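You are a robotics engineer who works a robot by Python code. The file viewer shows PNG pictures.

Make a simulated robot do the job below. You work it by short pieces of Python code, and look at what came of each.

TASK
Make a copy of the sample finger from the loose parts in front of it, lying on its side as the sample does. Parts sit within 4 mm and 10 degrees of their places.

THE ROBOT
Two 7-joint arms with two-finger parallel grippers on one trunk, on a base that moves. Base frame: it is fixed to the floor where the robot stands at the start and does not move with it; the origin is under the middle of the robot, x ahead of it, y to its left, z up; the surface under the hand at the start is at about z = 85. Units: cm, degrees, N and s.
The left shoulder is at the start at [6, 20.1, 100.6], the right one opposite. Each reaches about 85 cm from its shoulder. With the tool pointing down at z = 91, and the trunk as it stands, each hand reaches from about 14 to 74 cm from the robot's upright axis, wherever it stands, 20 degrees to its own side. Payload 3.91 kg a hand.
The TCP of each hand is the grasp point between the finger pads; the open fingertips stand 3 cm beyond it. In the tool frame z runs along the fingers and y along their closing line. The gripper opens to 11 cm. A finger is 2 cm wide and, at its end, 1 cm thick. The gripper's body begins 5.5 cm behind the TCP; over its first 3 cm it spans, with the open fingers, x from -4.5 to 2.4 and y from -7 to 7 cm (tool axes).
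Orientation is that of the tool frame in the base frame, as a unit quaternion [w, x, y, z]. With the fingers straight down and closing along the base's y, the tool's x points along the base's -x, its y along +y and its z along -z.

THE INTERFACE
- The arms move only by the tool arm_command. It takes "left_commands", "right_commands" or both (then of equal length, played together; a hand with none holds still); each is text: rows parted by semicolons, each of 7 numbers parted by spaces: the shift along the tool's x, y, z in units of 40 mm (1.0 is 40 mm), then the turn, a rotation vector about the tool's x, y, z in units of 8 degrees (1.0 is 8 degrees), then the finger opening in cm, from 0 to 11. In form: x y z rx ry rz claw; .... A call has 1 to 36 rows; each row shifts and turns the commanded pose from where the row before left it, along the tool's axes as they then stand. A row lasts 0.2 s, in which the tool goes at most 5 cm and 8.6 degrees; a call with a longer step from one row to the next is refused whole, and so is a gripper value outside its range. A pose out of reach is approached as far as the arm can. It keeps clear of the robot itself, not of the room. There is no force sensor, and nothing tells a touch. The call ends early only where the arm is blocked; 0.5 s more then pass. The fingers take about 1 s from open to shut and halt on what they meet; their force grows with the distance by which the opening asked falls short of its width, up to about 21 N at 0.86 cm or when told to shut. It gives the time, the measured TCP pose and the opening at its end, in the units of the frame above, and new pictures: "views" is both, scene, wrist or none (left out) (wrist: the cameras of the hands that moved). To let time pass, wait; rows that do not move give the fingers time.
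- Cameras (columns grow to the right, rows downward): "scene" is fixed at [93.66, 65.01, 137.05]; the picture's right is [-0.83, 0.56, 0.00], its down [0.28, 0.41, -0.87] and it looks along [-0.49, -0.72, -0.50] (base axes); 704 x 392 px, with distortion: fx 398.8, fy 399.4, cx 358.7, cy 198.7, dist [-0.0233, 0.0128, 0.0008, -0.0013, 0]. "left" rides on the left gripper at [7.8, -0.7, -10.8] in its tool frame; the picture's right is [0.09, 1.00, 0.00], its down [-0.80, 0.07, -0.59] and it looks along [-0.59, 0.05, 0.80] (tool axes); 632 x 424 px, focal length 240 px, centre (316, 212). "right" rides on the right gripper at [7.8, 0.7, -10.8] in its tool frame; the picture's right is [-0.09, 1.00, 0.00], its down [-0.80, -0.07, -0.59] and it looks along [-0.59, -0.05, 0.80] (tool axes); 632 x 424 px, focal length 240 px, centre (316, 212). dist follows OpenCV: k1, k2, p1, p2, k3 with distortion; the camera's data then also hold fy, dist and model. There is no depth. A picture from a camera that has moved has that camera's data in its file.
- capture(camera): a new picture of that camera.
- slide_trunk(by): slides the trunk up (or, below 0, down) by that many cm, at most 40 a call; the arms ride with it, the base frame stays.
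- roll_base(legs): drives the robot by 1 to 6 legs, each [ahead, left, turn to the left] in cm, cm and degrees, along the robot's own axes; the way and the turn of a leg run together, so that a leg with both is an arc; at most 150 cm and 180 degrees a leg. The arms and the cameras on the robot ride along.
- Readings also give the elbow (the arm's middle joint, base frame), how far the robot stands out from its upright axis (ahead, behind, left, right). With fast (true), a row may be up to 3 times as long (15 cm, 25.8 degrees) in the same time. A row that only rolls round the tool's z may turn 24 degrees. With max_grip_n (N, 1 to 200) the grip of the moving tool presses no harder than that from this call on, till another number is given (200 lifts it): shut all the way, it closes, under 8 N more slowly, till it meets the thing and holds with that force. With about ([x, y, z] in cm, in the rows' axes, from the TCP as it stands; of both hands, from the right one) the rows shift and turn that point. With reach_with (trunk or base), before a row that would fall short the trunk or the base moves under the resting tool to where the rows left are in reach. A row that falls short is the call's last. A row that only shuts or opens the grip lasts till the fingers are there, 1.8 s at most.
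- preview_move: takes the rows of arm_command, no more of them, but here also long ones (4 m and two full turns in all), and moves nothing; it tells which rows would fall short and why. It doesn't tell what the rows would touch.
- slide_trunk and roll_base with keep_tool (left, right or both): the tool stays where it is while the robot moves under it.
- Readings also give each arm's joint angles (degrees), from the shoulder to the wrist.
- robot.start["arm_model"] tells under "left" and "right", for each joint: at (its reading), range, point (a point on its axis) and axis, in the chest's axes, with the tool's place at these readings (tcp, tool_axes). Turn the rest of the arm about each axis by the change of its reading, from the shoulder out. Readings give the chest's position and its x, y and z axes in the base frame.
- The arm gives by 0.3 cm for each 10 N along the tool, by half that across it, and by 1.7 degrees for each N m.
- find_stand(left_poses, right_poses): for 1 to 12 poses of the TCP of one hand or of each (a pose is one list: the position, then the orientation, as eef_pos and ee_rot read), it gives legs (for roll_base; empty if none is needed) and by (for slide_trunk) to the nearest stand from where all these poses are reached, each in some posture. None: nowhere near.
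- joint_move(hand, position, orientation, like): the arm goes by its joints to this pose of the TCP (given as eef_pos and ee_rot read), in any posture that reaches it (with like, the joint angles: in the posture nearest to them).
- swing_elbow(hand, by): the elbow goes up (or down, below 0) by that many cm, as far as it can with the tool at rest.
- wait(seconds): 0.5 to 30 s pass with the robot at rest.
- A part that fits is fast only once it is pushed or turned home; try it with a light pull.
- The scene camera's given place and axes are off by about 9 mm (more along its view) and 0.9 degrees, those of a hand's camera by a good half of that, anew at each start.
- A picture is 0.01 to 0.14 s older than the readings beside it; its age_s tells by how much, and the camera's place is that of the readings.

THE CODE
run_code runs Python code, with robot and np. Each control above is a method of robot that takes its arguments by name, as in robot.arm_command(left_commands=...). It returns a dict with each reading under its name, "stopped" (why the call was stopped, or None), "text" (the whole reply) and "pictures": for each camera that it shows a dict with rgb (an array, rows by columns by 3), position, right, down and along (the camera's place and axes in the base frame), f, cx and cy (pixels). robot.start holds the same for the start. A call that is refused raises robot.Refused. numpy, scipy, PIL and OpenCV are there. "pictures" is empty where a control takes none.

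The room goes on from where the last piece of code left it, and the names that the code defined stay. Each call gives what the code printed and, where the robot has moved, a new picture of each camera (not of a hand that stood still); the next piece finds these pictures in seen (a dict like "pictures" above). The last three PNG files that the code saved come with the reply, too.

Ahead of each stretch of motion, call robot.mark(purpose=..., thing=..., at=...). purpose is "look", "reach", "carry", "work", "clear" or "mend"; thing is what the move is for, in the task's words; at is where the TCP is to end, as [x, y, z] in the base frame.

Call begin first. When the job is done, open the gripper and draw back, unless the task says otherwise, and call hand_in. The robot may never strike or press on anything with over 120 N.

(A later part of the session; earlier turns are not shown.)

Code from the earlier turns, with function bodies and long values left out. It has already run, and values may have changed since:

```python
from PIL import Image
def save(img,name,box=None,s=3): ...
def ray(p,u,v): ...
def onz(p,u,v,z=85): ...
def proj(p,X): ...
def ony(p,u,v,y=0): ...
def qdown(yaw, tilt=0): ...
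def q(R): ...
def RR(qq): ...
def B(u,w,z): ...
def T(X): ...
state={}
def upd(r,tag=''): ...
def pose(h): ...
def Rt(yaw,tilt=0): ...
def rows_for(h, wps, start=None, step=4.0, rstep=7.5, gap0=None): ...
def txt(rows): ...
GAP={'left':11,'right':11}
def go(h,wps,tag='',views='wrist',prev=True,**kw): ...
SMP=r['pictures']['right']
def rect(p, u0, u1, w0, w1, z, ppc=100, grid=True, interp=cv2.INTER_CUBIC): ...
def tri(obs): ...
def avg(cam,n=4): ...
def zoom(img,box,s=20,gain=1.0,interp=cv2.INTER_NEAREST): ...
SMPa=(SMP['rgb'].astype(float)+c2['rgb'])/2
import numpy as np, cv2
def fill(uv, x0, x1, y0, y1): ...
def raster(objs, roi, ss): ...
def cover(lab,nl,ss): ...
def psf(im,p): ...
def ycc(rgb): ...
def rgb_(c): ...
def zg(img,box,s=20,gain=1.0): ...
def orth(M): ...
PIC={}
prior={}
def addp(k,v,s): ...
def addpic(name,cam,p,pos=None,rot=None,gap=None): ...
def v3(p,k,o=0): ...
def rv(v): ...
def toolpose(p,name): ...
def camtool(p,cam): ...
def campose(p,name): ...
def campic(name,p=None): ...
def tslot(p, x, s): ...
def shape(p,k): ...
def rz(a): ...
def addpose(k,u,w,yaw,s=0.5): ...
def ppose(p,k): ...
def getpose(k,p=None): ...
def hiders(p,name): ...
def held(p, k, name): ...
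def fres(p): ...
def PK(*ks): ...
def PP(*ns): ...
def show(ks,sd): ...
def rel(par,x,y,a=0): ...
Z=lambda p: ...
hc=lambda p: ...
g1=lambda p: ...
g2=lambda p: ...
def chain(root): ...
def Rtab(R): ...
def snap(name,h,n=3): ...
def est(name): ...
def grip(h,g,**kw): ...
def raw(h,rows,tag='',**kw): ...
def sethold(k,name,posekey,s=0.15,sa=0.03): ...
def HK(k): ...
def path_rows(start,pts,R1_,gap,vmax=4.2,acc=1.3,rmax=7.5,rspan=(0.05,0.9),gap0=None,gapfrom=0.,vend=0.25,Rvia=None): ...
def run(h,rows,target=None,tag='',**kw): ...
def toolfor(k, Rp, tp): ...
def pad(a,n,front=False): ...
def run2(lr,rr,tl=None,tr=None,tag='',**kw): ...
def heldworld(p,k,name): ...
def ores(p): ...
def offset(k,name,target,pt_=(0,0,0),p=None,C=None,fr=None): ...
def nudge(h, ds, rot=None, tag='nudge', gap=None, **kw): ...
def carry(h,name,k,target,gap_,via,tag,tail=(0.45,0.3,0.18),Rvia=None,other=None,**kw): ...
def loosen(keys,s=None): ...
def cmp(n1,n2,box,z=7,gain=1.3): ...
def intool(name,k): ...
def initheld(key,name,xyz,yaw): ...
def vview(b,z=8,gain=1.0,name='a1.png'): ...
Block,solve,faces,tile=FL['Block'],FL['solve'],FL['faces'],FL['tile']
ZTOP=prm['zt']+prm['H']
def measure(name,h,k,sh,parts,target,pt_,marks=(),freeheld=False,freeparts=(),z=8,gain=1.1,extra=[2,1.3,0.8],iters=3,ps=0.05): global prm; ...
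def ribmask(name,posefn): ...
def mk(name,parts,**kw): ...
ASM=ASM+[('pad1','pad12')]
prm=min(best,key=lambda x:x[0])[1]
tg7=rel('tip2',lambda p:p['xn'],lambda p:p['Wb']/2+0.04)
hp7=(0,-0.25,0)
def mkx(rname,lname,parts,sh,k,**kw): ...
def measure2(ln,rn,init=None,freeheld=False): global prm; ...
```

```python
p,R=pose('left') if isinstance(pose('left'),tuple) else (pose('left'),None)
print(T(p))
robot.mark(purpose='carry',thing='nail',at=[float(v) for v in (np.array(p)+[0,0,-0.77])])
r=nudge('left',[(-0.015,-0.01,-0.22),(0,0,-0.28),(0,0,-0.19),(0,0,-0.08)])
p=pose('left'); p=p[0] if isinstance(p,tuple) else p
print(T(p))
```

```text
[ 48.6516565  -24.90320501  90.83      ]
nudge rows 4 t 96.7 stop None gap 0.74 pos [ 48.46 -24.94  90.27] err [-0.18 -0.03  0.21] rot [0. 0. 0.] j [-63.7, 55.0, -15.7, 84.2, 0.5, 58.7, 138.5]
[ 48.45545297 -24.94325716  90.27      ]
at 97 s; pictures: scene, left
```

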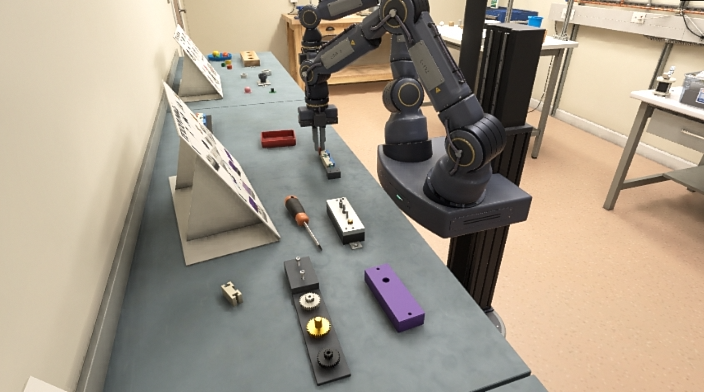

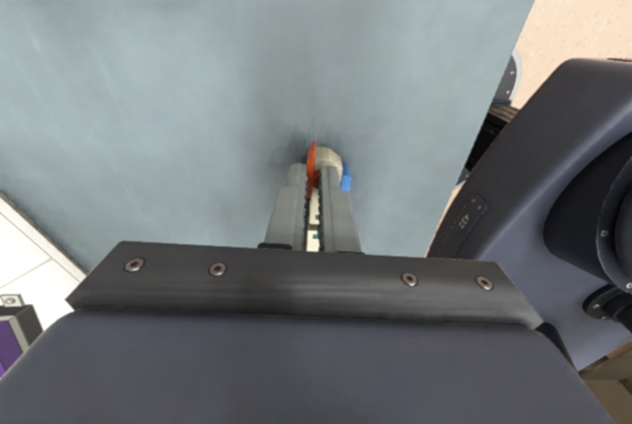

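```python
snap('l23','left'); snap('r42','right')
import inspect
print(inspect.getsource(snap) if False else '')
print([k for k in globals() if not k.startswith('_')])
```

```text
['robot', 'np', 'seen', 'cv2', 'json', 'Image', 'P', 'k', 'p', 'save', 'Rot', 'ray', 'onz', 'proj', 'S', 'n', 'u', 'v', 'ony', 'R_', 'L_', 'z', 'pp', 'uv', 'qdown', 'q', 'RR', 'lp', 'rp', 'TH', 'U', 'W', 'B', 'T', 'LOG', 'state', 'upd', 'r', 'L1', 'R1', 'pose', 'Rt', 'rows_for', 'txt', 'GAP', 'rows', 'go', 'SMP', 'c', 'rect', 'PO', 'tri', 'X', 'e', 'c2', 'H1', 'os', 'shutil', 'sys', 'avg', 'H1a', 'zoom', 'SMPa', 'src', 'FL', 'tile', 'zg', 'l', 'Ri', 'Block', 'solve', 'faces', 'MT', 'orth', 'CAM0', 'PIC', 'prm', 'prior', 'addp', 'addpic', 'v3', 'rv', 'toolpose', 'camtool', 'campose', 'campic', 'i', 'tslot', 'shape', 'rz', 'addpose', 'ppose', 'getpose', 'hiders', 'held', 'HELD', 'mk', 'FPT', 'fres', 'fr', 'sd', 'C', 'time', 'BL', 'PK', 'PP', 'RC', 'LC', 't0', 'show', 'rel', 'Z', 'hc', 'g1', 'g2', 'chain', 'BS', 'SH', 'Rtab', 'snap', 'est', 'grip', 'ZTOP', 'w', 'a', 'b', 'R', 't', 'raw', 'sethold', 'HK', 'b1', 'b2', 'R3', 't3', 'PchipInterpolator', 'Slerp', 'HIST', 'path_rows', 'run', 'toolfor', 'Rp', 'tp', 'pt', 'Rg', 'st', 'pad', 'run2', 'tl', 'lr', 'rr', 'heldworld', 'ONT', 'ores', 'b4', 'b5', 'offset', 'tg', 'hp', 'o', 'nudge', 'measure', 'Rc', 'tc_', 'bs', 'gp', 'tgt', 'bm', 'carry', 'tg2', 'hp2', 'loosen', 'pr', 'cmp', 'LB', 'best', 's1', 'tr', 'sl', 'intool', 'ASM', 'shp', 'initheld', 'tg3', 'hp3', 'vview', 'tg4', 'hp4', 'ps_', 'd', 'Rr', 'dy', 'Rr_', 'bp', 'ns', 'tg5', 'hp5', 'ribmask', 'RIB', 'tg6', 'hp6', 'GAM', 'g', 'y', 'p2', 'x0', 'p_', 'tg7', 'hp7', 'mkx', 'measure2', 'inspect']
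at 97 s; pictures: none, as the robot has not moved
```

```python
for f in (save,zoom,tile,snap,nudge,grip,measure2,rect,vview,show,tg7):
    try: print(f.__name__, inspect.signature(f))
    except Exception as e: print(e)
print(type(PIC['r42']), PIC['r42'].keys() if isinstance(PIC['r42'],dict) else '')
im=campic('r42')['rgb']; im0=campic('r41')['rgb']
a=cv2.resize(np.asarray(im0)[60:220,452:632].astype(np.uint8),None,fx=5,fy=5,interpolation=cv2.INTER_CUBIC)
b=cv2.resize(np.asarray(im)[60:220,452:632].astype(np.uint8),None,fx=5,fy=5,interpolation=cv2.INTER_CUBIC)
Image.fromarray(np.hstack([a,b])).save('a.png')
im=campic('l23')['rgb']; im0=campic('l22')['rgb']
a=cv2.resize(np.asarray(im0)[120:260,255:375].astype(np.uint8),None,fx=7,fy=7,interpolation=cv2.INTER_CUBIC)
b=cv2.resize(np.asarray(im)[120:260,255:375].astype(np.uint8),None,fx=7,fy=7,interpolation=cv2.INTER_CUBIC)
Image.fromarray(np.hstack([a,b])).save('b.png')
```

```text
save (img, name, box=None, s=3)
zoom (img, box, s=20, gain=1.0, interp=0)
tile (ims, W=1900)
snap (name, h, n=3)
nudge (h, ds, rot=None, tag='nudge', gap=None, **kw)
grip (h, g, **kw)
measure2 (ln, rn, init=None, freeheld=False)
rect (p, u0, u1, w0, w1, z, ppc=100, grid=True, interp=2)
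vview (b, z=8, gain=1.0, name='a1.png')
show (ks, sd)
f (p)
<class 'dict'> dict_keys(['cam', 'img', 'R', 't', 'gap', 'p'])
at 97 s; pictures: a.png, b.png
```

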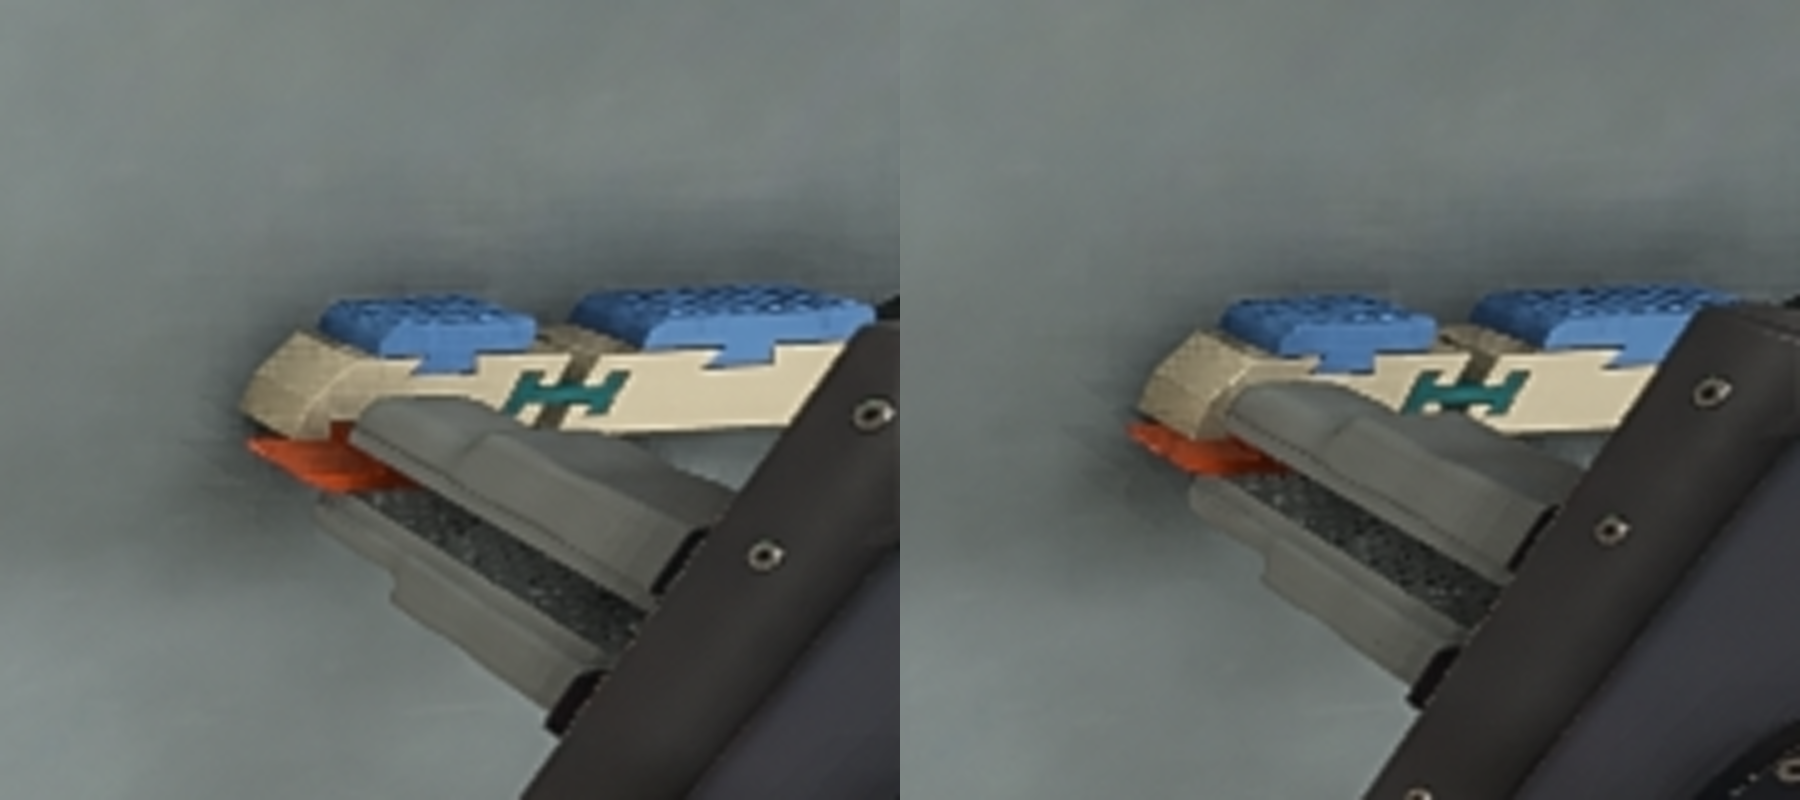

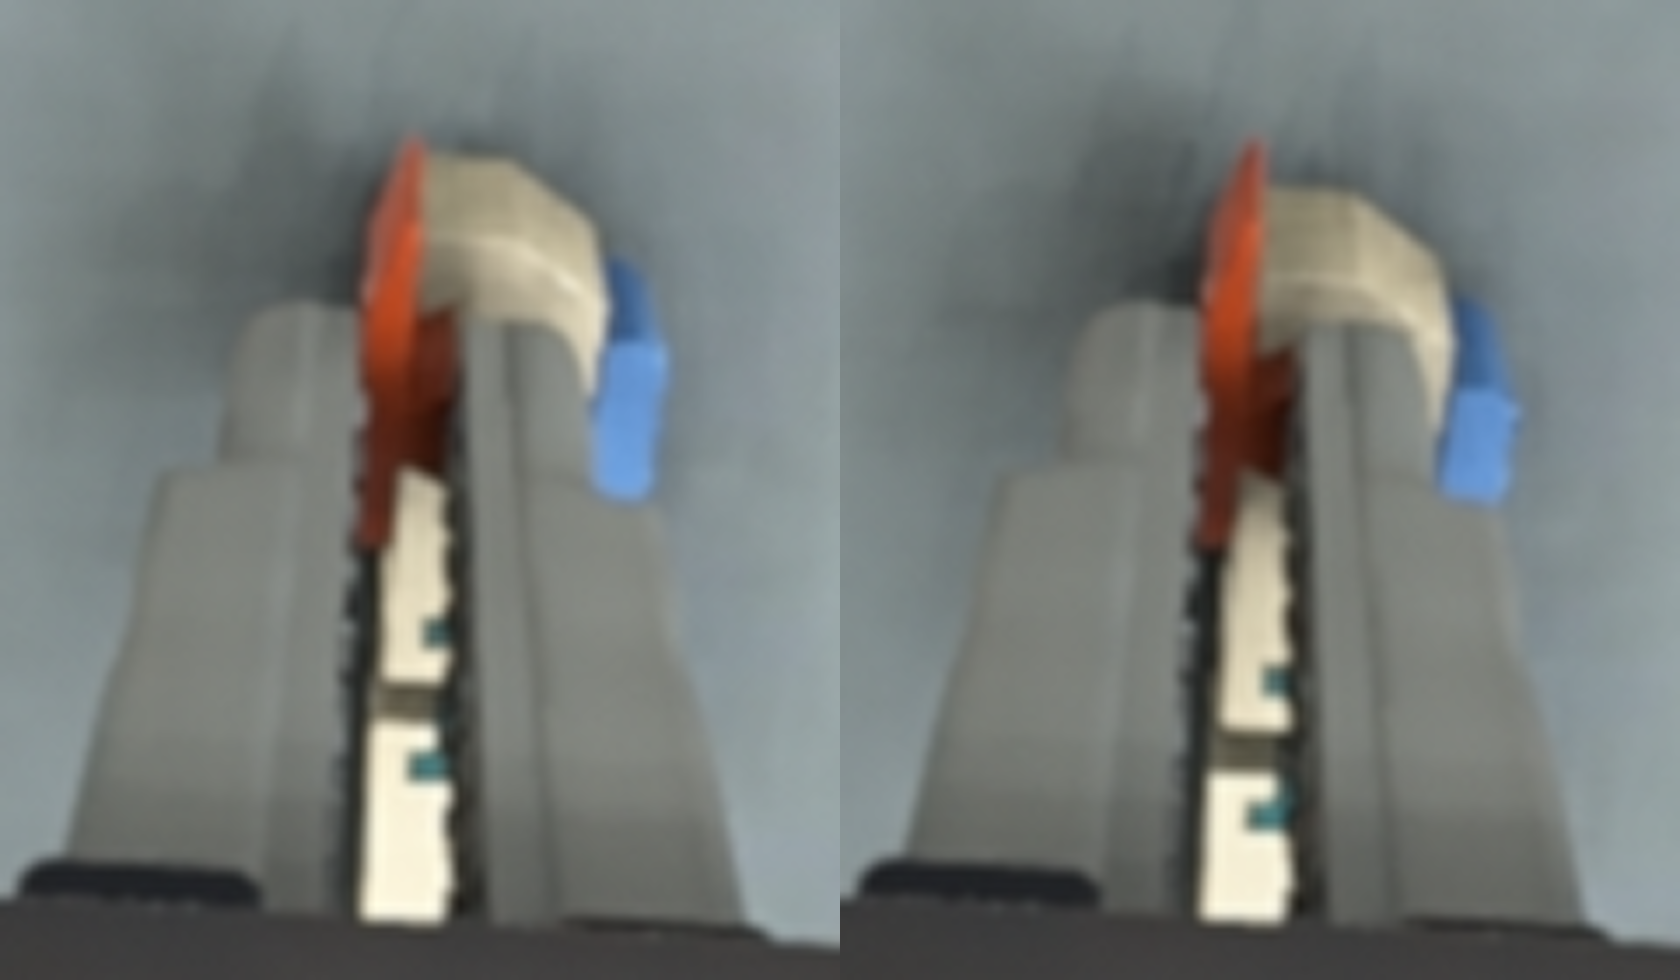

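```python
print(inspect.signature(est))
try:
    print(est('l22')); print(est('l23'))
except Exception as e: print(e)
print(T(PIC['l22']['t']),T(PIC['l23']['t']))
print(state['left'] if isinstance(state,dict) else state)
try:
    measure2('l23','r42')
except Exception as e:
    import traceback; traceback.print_exc()
```

```text
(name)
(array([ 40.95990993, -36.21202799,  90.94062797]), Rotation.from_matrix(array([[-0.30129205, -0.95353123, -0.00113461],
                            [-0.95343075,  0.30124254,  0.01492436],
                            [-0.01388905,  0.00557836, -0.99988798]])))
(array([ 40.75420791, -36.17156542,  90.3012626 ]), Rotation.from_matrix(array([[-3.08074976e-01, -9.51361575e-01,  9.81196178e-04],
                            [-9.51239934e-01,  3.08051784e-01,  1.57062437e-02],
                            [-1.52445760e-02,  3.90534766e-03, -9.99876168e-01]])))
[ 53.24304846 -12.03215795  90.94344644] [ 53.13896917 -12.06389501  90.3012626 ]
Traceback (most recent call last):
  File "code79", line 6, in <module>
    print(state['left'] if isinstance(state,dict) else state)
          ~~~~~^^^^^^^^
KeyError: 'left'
at 97 s; pictures: none, as the robot has not moved
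```

```python
print(T(est('l22')[0]),T(est('l23')[0]))
try:
    measure2('l23','r42')
except Exception as e:
    import traceback; traceback.print_exc()
```

```text
[ 48.6786442  -24.88804516  90.94062797] [ 48.46934205 -24.90000981  90.3012626 ]
left only: offset u w z | rot [ 0.023 -0.016  0.889  0.484  0.159 -0.103] sd 
l23_0=0.179(0.009)  l23_1=-0.003(0.013)  l23_2=-0.189(0.013)  l23_3=0.026(0.110)  l23_4=-0.110(0.115)  l23_5=0.306(0.053)  r42_0=0.088(0.020)  r42_1=-0.053(0.012)  r42_2=0.005(0.016)  r42_3=-0.161(0.015)  r42_4=-0.271(0.073)  r42_5=0.135(0.024)
offset u w z | rot [ 0.018  0.017  0.846  0.532  0.077 -0.144] sd [0.004 0.009 0.013 0.11  0.115 0.053]
tool [ 48.648 -24.903  90.112]
at 97 s; pictures: a1.png, b.png
```

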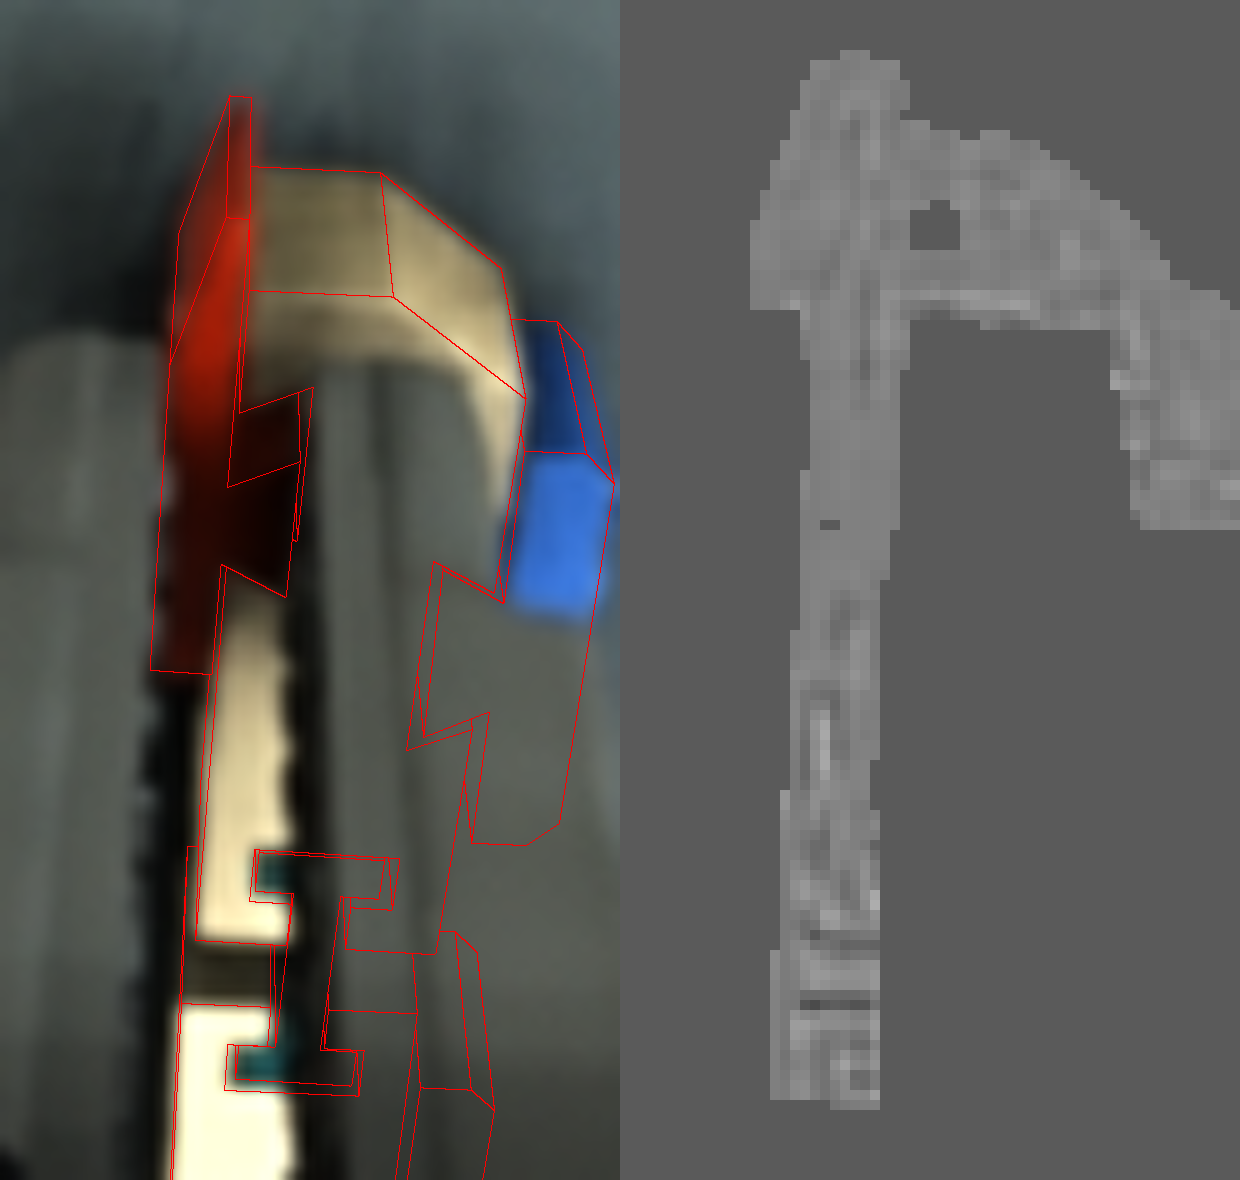

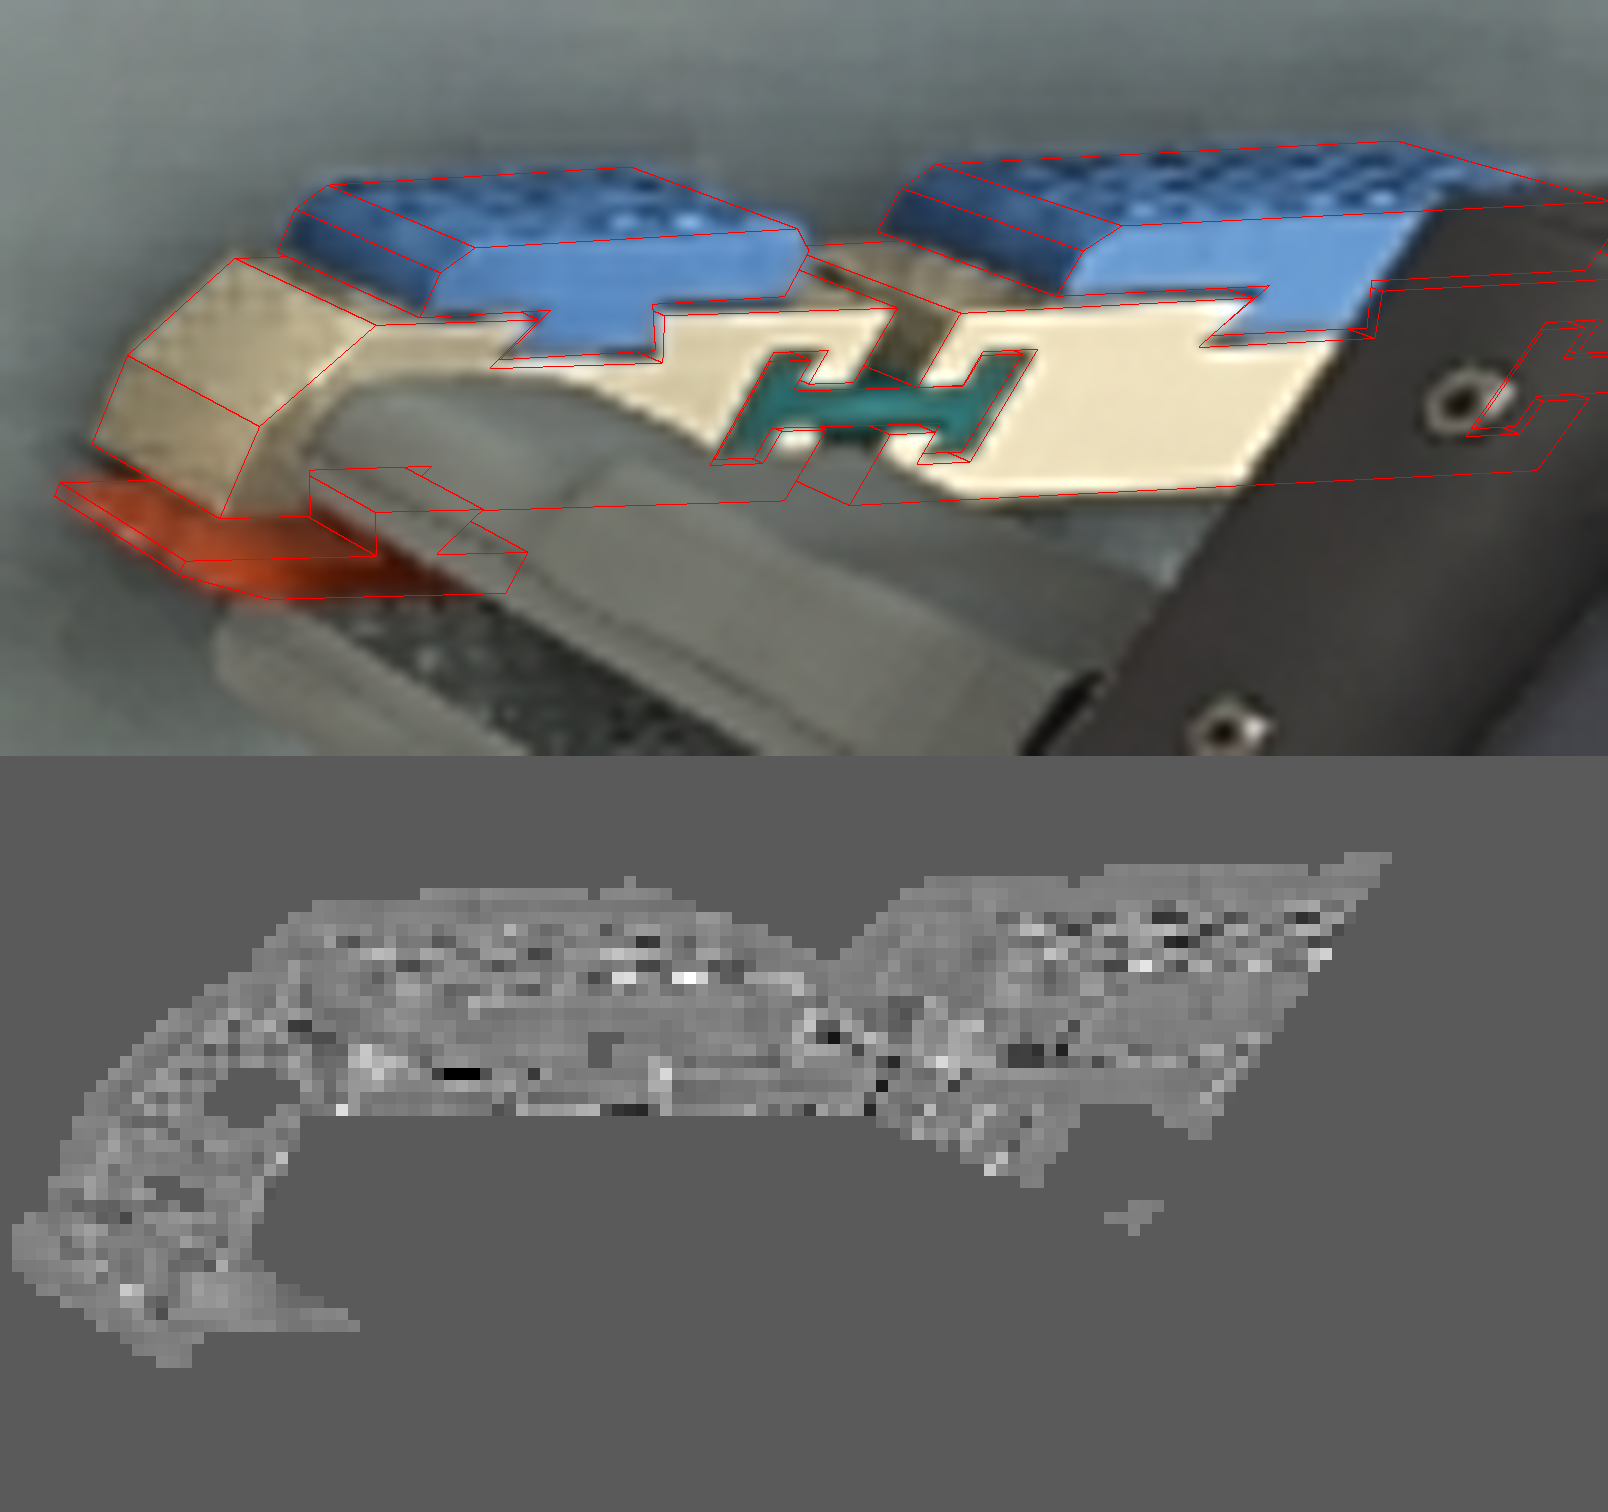

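```python
robot.mark(purpose='clear',thing='nail',at=[float(v) for v in B(48.65,-24.9,90.11)])
grip('left',2.4)
snap('l24','left'); snap('r43','right')
im=campic('r43')['rgb']; im0=campic('r42')['rgb']
a=cv2.resize(np.asarray(im0)[90:200,462:602].astype(np.uint8),None,fx=6.5,fy=6.5,interpolation=cv2.INTER_CUBIC)
b=cv2.resize(np.asarray(im)[90:200,462:602].astype(np.uint8),None,fx=6.5,fy=6.5,interpolation=cv2.INTER_CUBIC)
Image.fromarray(np.hstack([a,b])).save('a.png')
im=campic('l24')['rgb']; im0=campic('l23')['rgb']
a=cv2.resize(np.asarray(im0)[120:260,255:375].astype(np.uint8),None,fx=7,fy=7,interpolation=cv2.INTER_CUBIC)
b=cv2.resize(np.asarray(im)[120:260,255:375].astype(np.uint8),None,fx=7,fy=7,interpolation=cv2.INTER_CUBIC)
Image.fromarray(np.hstack([a,b])).save('b.png')
```

```text
grip t 97.5 None gap 2.42 pos [ 48.39 -24.91  90.22]
at 98 s; pictures: scene, left, a.png, b.png
```

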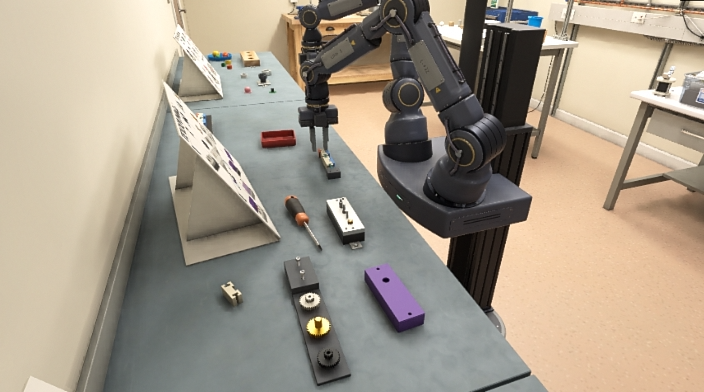

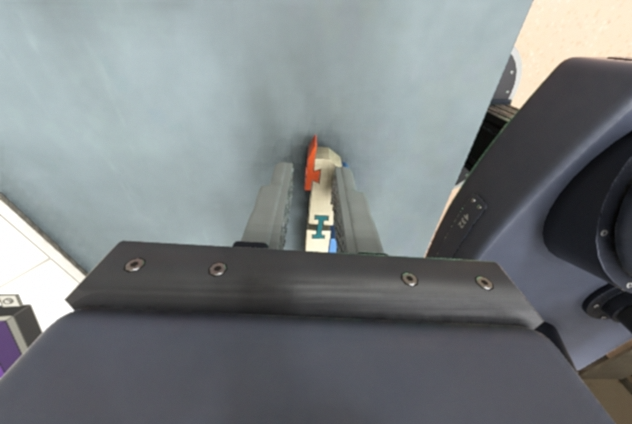

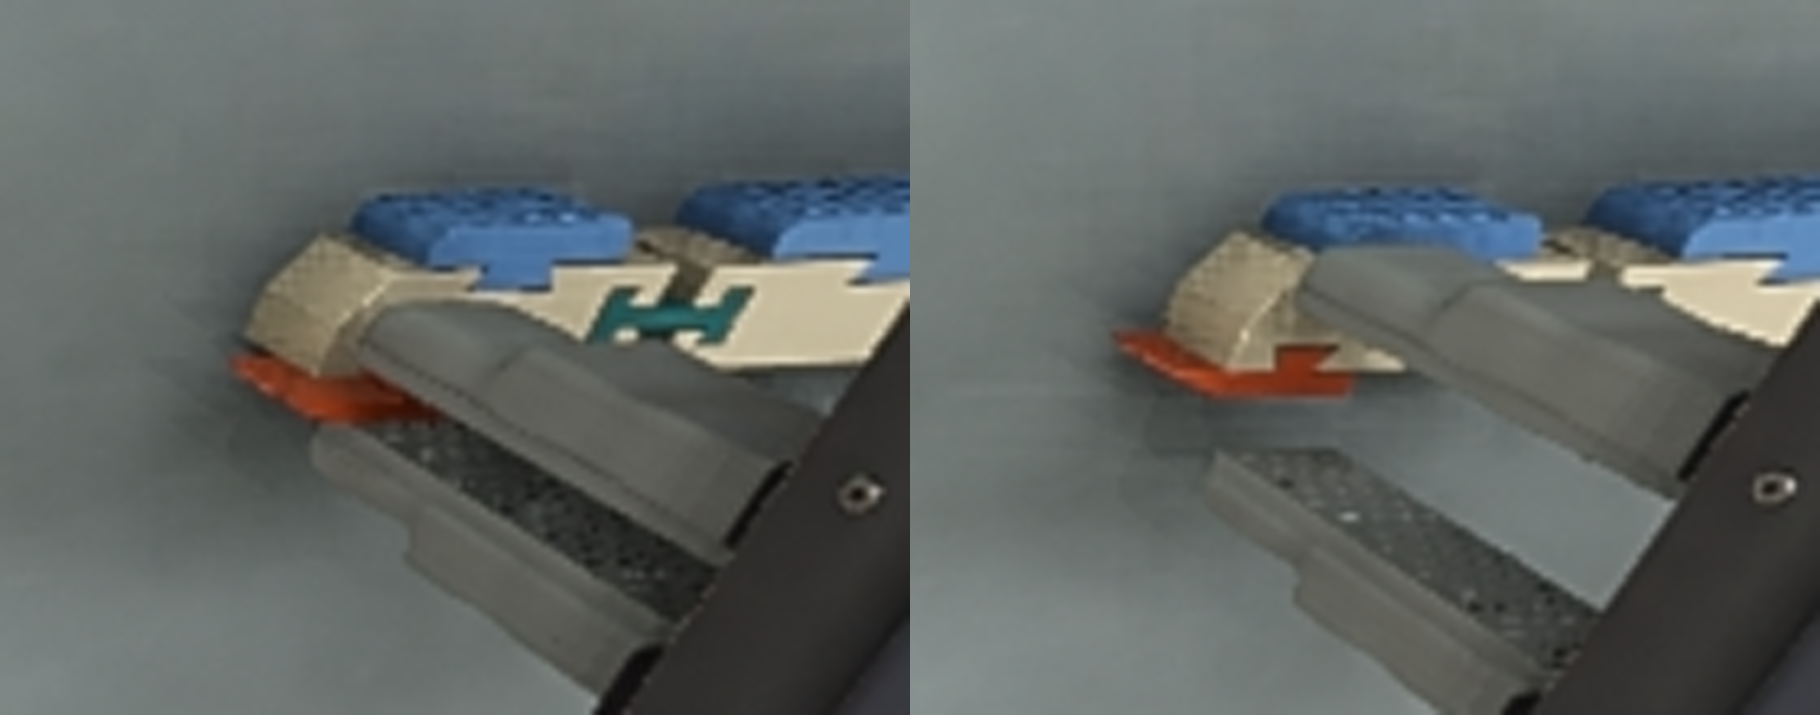

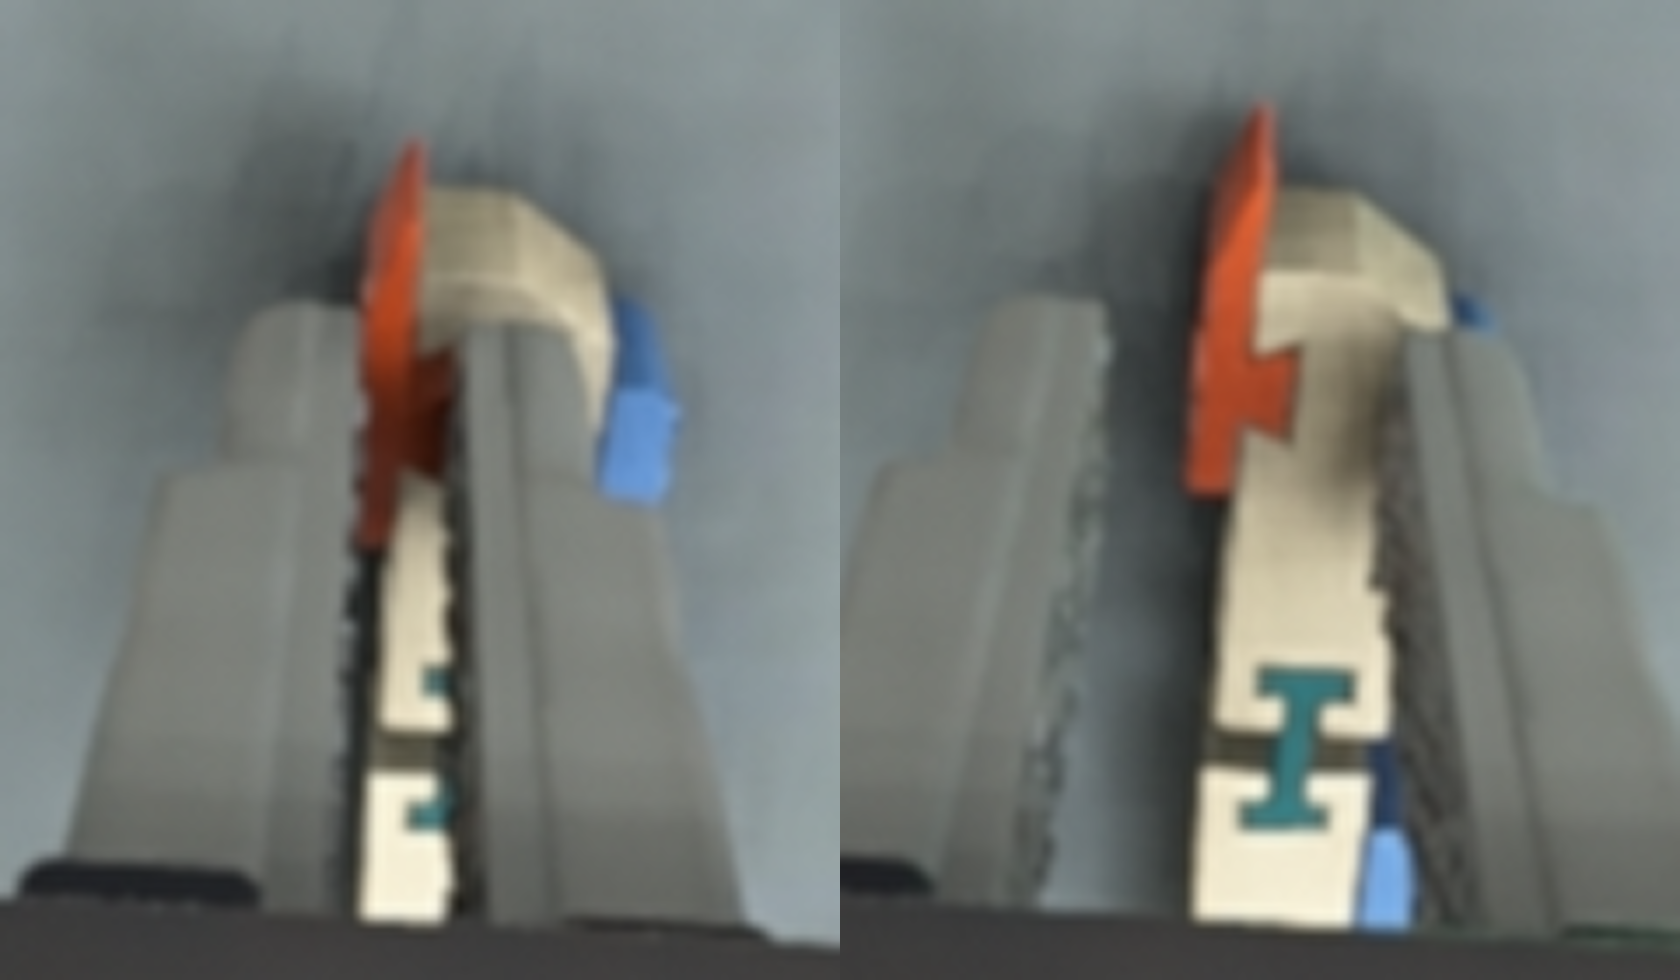

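```python
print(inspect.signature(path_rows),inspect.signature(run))
st=est('l24'); print(T(st[0]))
st=(B(48.65,-24.9,90.11),st[1])
pts=[B(48.65,-24.9,93.0),B(48.3,-18.5,104.0)]
try:
    rows=path_rows(st,pts,st[1],7.0)
    print(np.round(np.array(rows),2))
except Exception as e:
    import traceback; traceback.print_exc()
print(GAP)
```

```text
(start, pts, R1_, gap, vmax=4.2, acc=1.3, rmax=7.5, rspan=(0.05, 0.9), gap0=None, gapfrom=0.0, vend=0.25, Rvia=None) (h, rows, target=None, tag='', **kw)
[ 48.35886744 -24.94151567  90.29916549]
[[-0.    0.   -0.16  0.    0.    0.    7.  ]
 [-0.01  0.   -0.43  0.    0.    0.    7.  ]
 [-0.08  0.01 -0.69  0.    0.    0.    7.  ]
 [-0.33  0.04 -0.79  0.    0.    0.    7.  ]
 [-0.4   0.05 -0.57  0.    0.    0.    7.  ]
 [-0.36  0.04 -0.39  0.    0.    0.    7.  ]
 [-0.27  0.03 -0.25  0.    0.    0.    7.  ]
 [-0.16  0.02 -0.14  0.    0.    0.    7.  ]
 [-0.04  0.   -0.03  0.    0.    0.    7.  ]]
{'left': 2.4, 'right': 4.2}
at 98 s; pictures: none, as the robot has not moved
```

```python
robot.mark(purpose='clear',thing='nail',at=[float(v) for v in pts[-1]])
rows=np.array(path_rows(st,pts,st[1],7.0))
rows[0,6]=2.4; rows[1,6]=4.0; rows[2,6]=5.5
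r=run('left',rows.tolist(),None,'clear')
snap('l25','left'); snap('r44','right')
im=campic('l25')['rgb']
a=cv2.resize(np.asarray(im)[90:260,260:380].astype(np.uint8),None,fx=7,fy=7,interpolation=cv2.INTER_CUBIC)
Image.fromarray(a).save('b.png')
im=campic('r44')['rgb']
Image.fromarray(cv2.resize(np.asarray(im).astype(np.uint8),None,fx=3,fy=3,interpolation=cv2.INTER_CUBIC)).save('a.png')
```

```text
clear rows 9 t 99.8 stop None gap 7.01 pos [ 48.23 -18.45 104.16] j [-65.3, 37.1, -18.6, 83.8, -2.3, 76.4, 135.8]
at 100 s; pictures: scene, left, b.png, a.png
```

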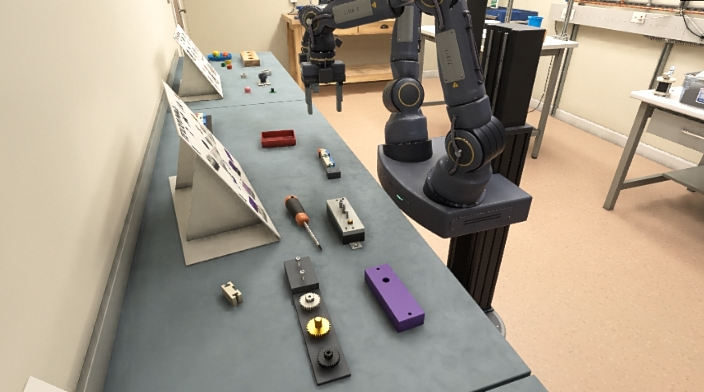

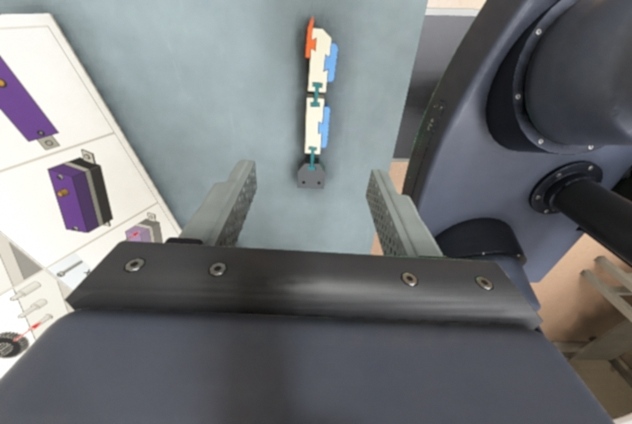

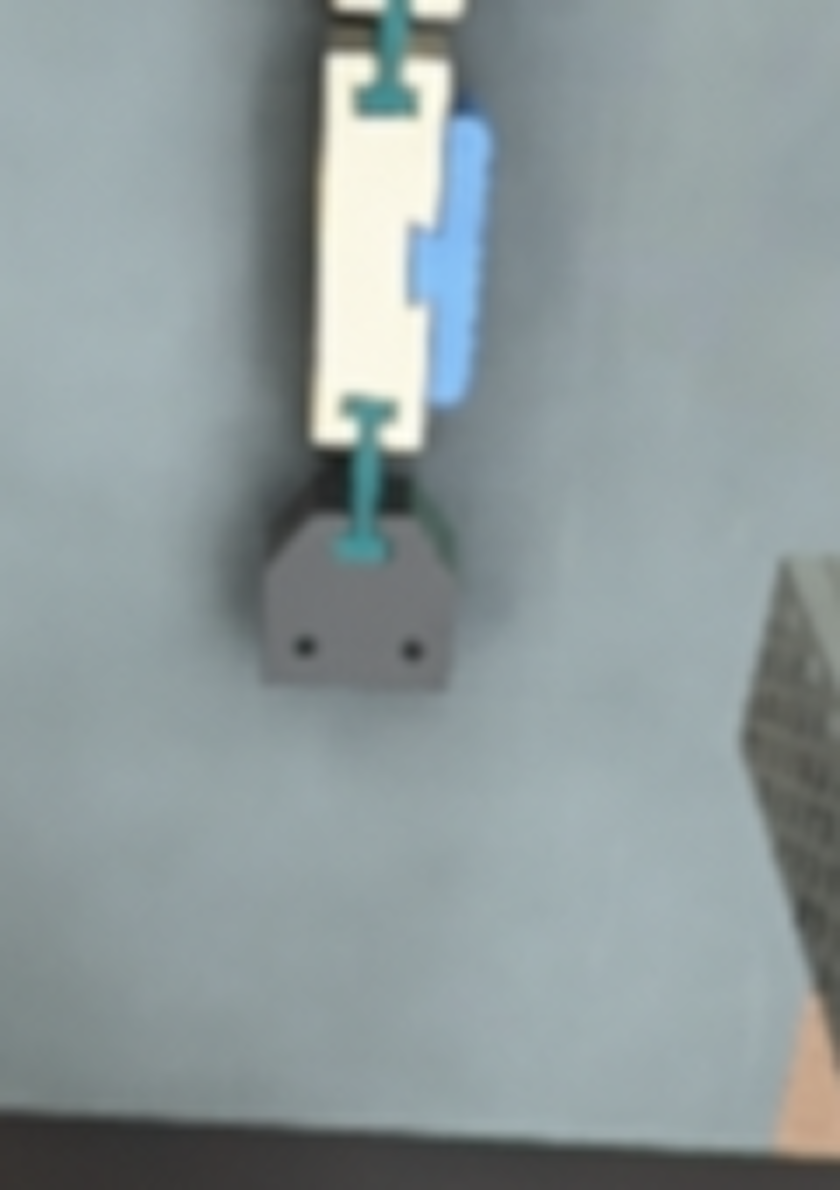

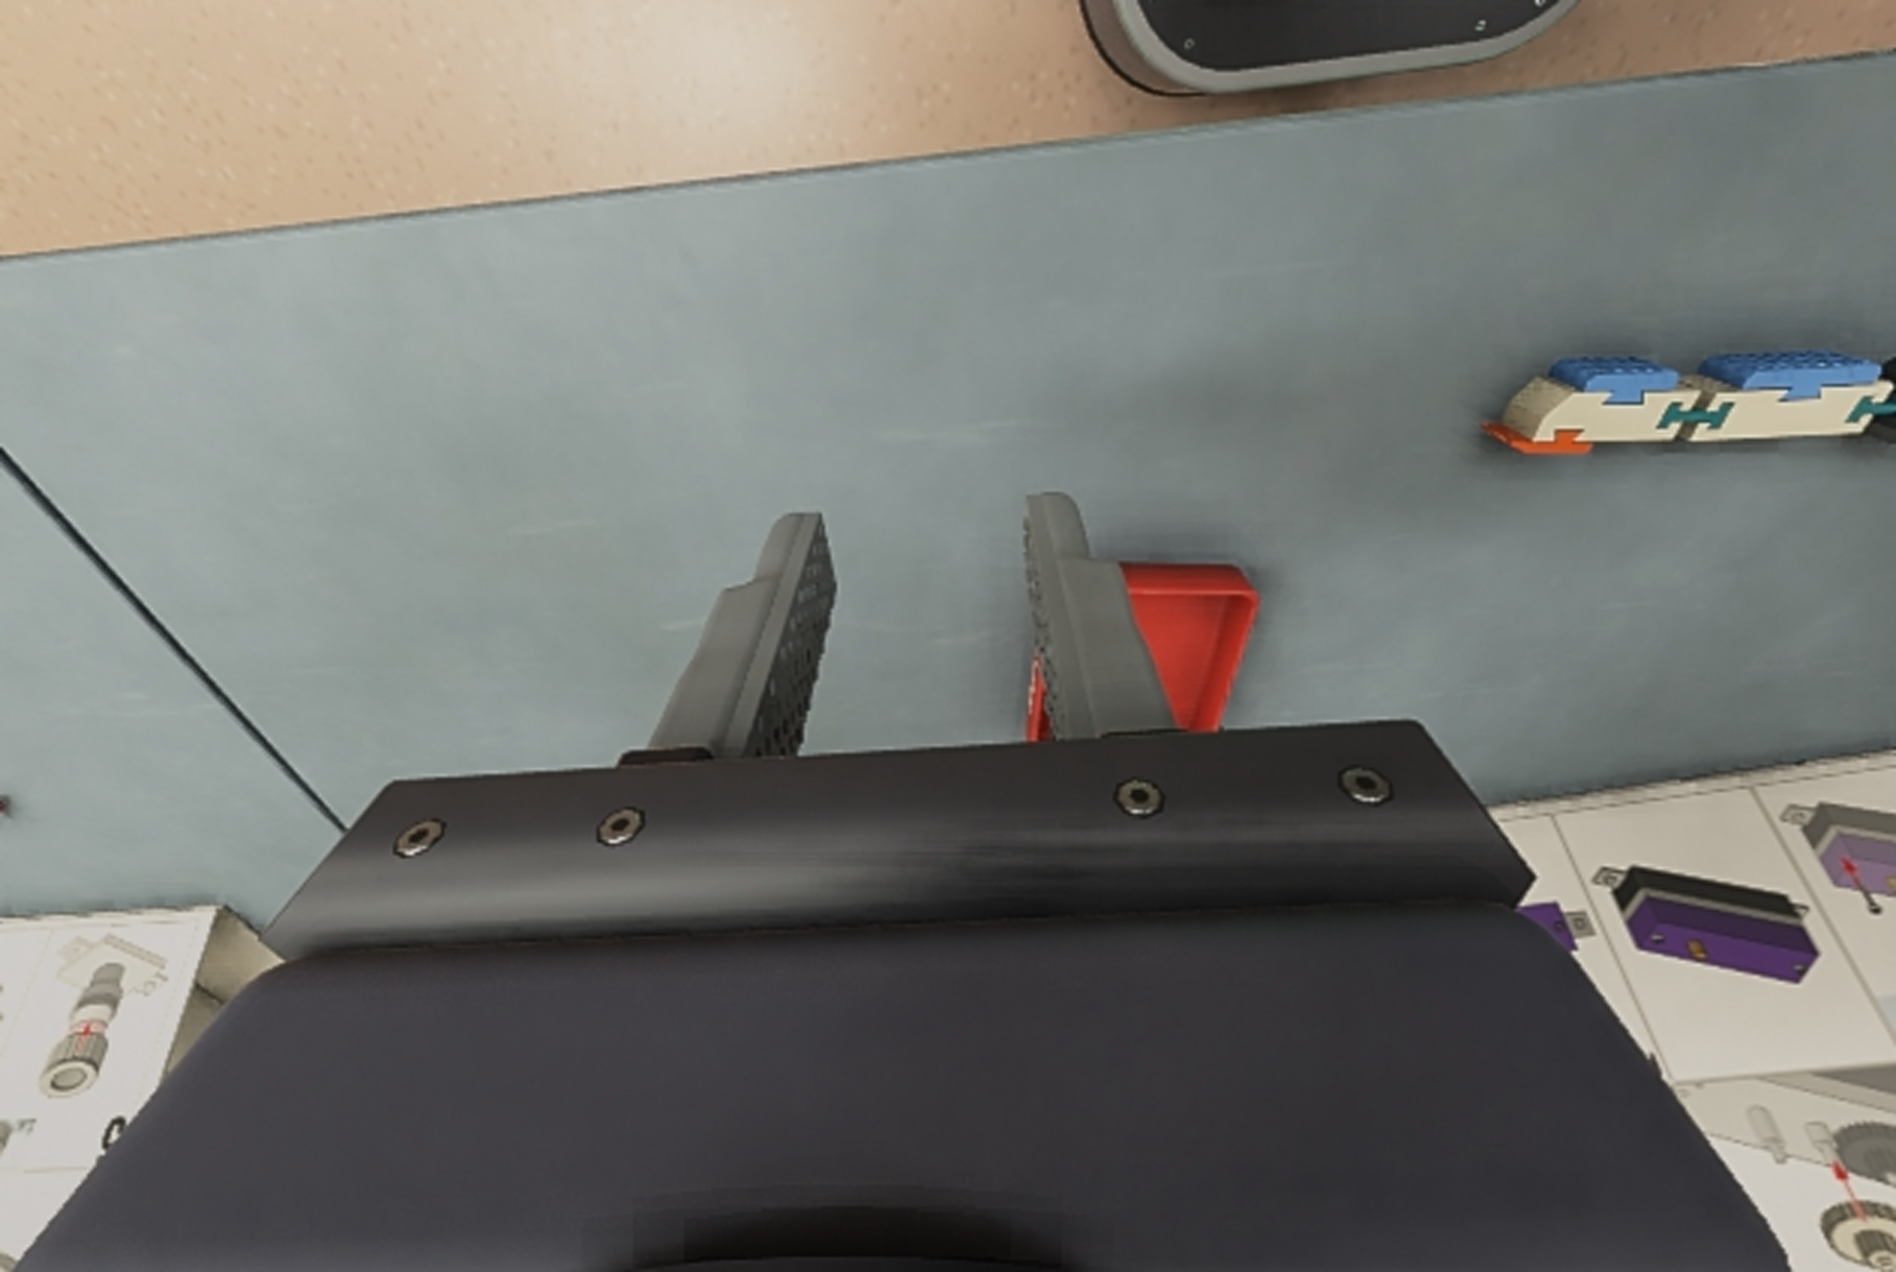

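```python
print(type(SMP), SMP.keys() if isinstance(SMP,dict) else '', type(SMPa), list(PIC.keys())[:12])
cp=campic('l25')
a=rect(cp,44,52,-29,-7,ZTOP,80)
Image.fromarray(np.asarray(a).astype(np.uint8)).save('a.png') if not isinstance(a,Image.Image) else a.save('a.png')
s=SMPa if isinstance(SMPa,dict) else SMP
im=np.asarray(s['rgb']).astype(np.uint8)
Image.fromarray(cv2.resize(im,None,fx=3,fy=3,interpolation=cv2.INTER_CUBIC)).save('b.png')
im=campic('r44')['rgb']
Image.fromarray(cv2.resize(np.asarray(im)[100:170,485:632].astype(np.uint8),None,fx=11,fy=11,interpolation=cv2.INTER_CUBIC)).save('c.png')
```

```text
<class 'dict'> dict_keys(['position', 'right', 'down', 'along', 'f', 'cx', 'cy', 'age_s', 'rgb']) <class 'numpy.ndarray'> ['r0', 'r1', 'rs', 'r2', 'r3', 'r4', 'r5', 'l0', 'l1', 'l2', 'r6', 'r7']
at 100 s; pictures: a.png, b.png, c.png
```

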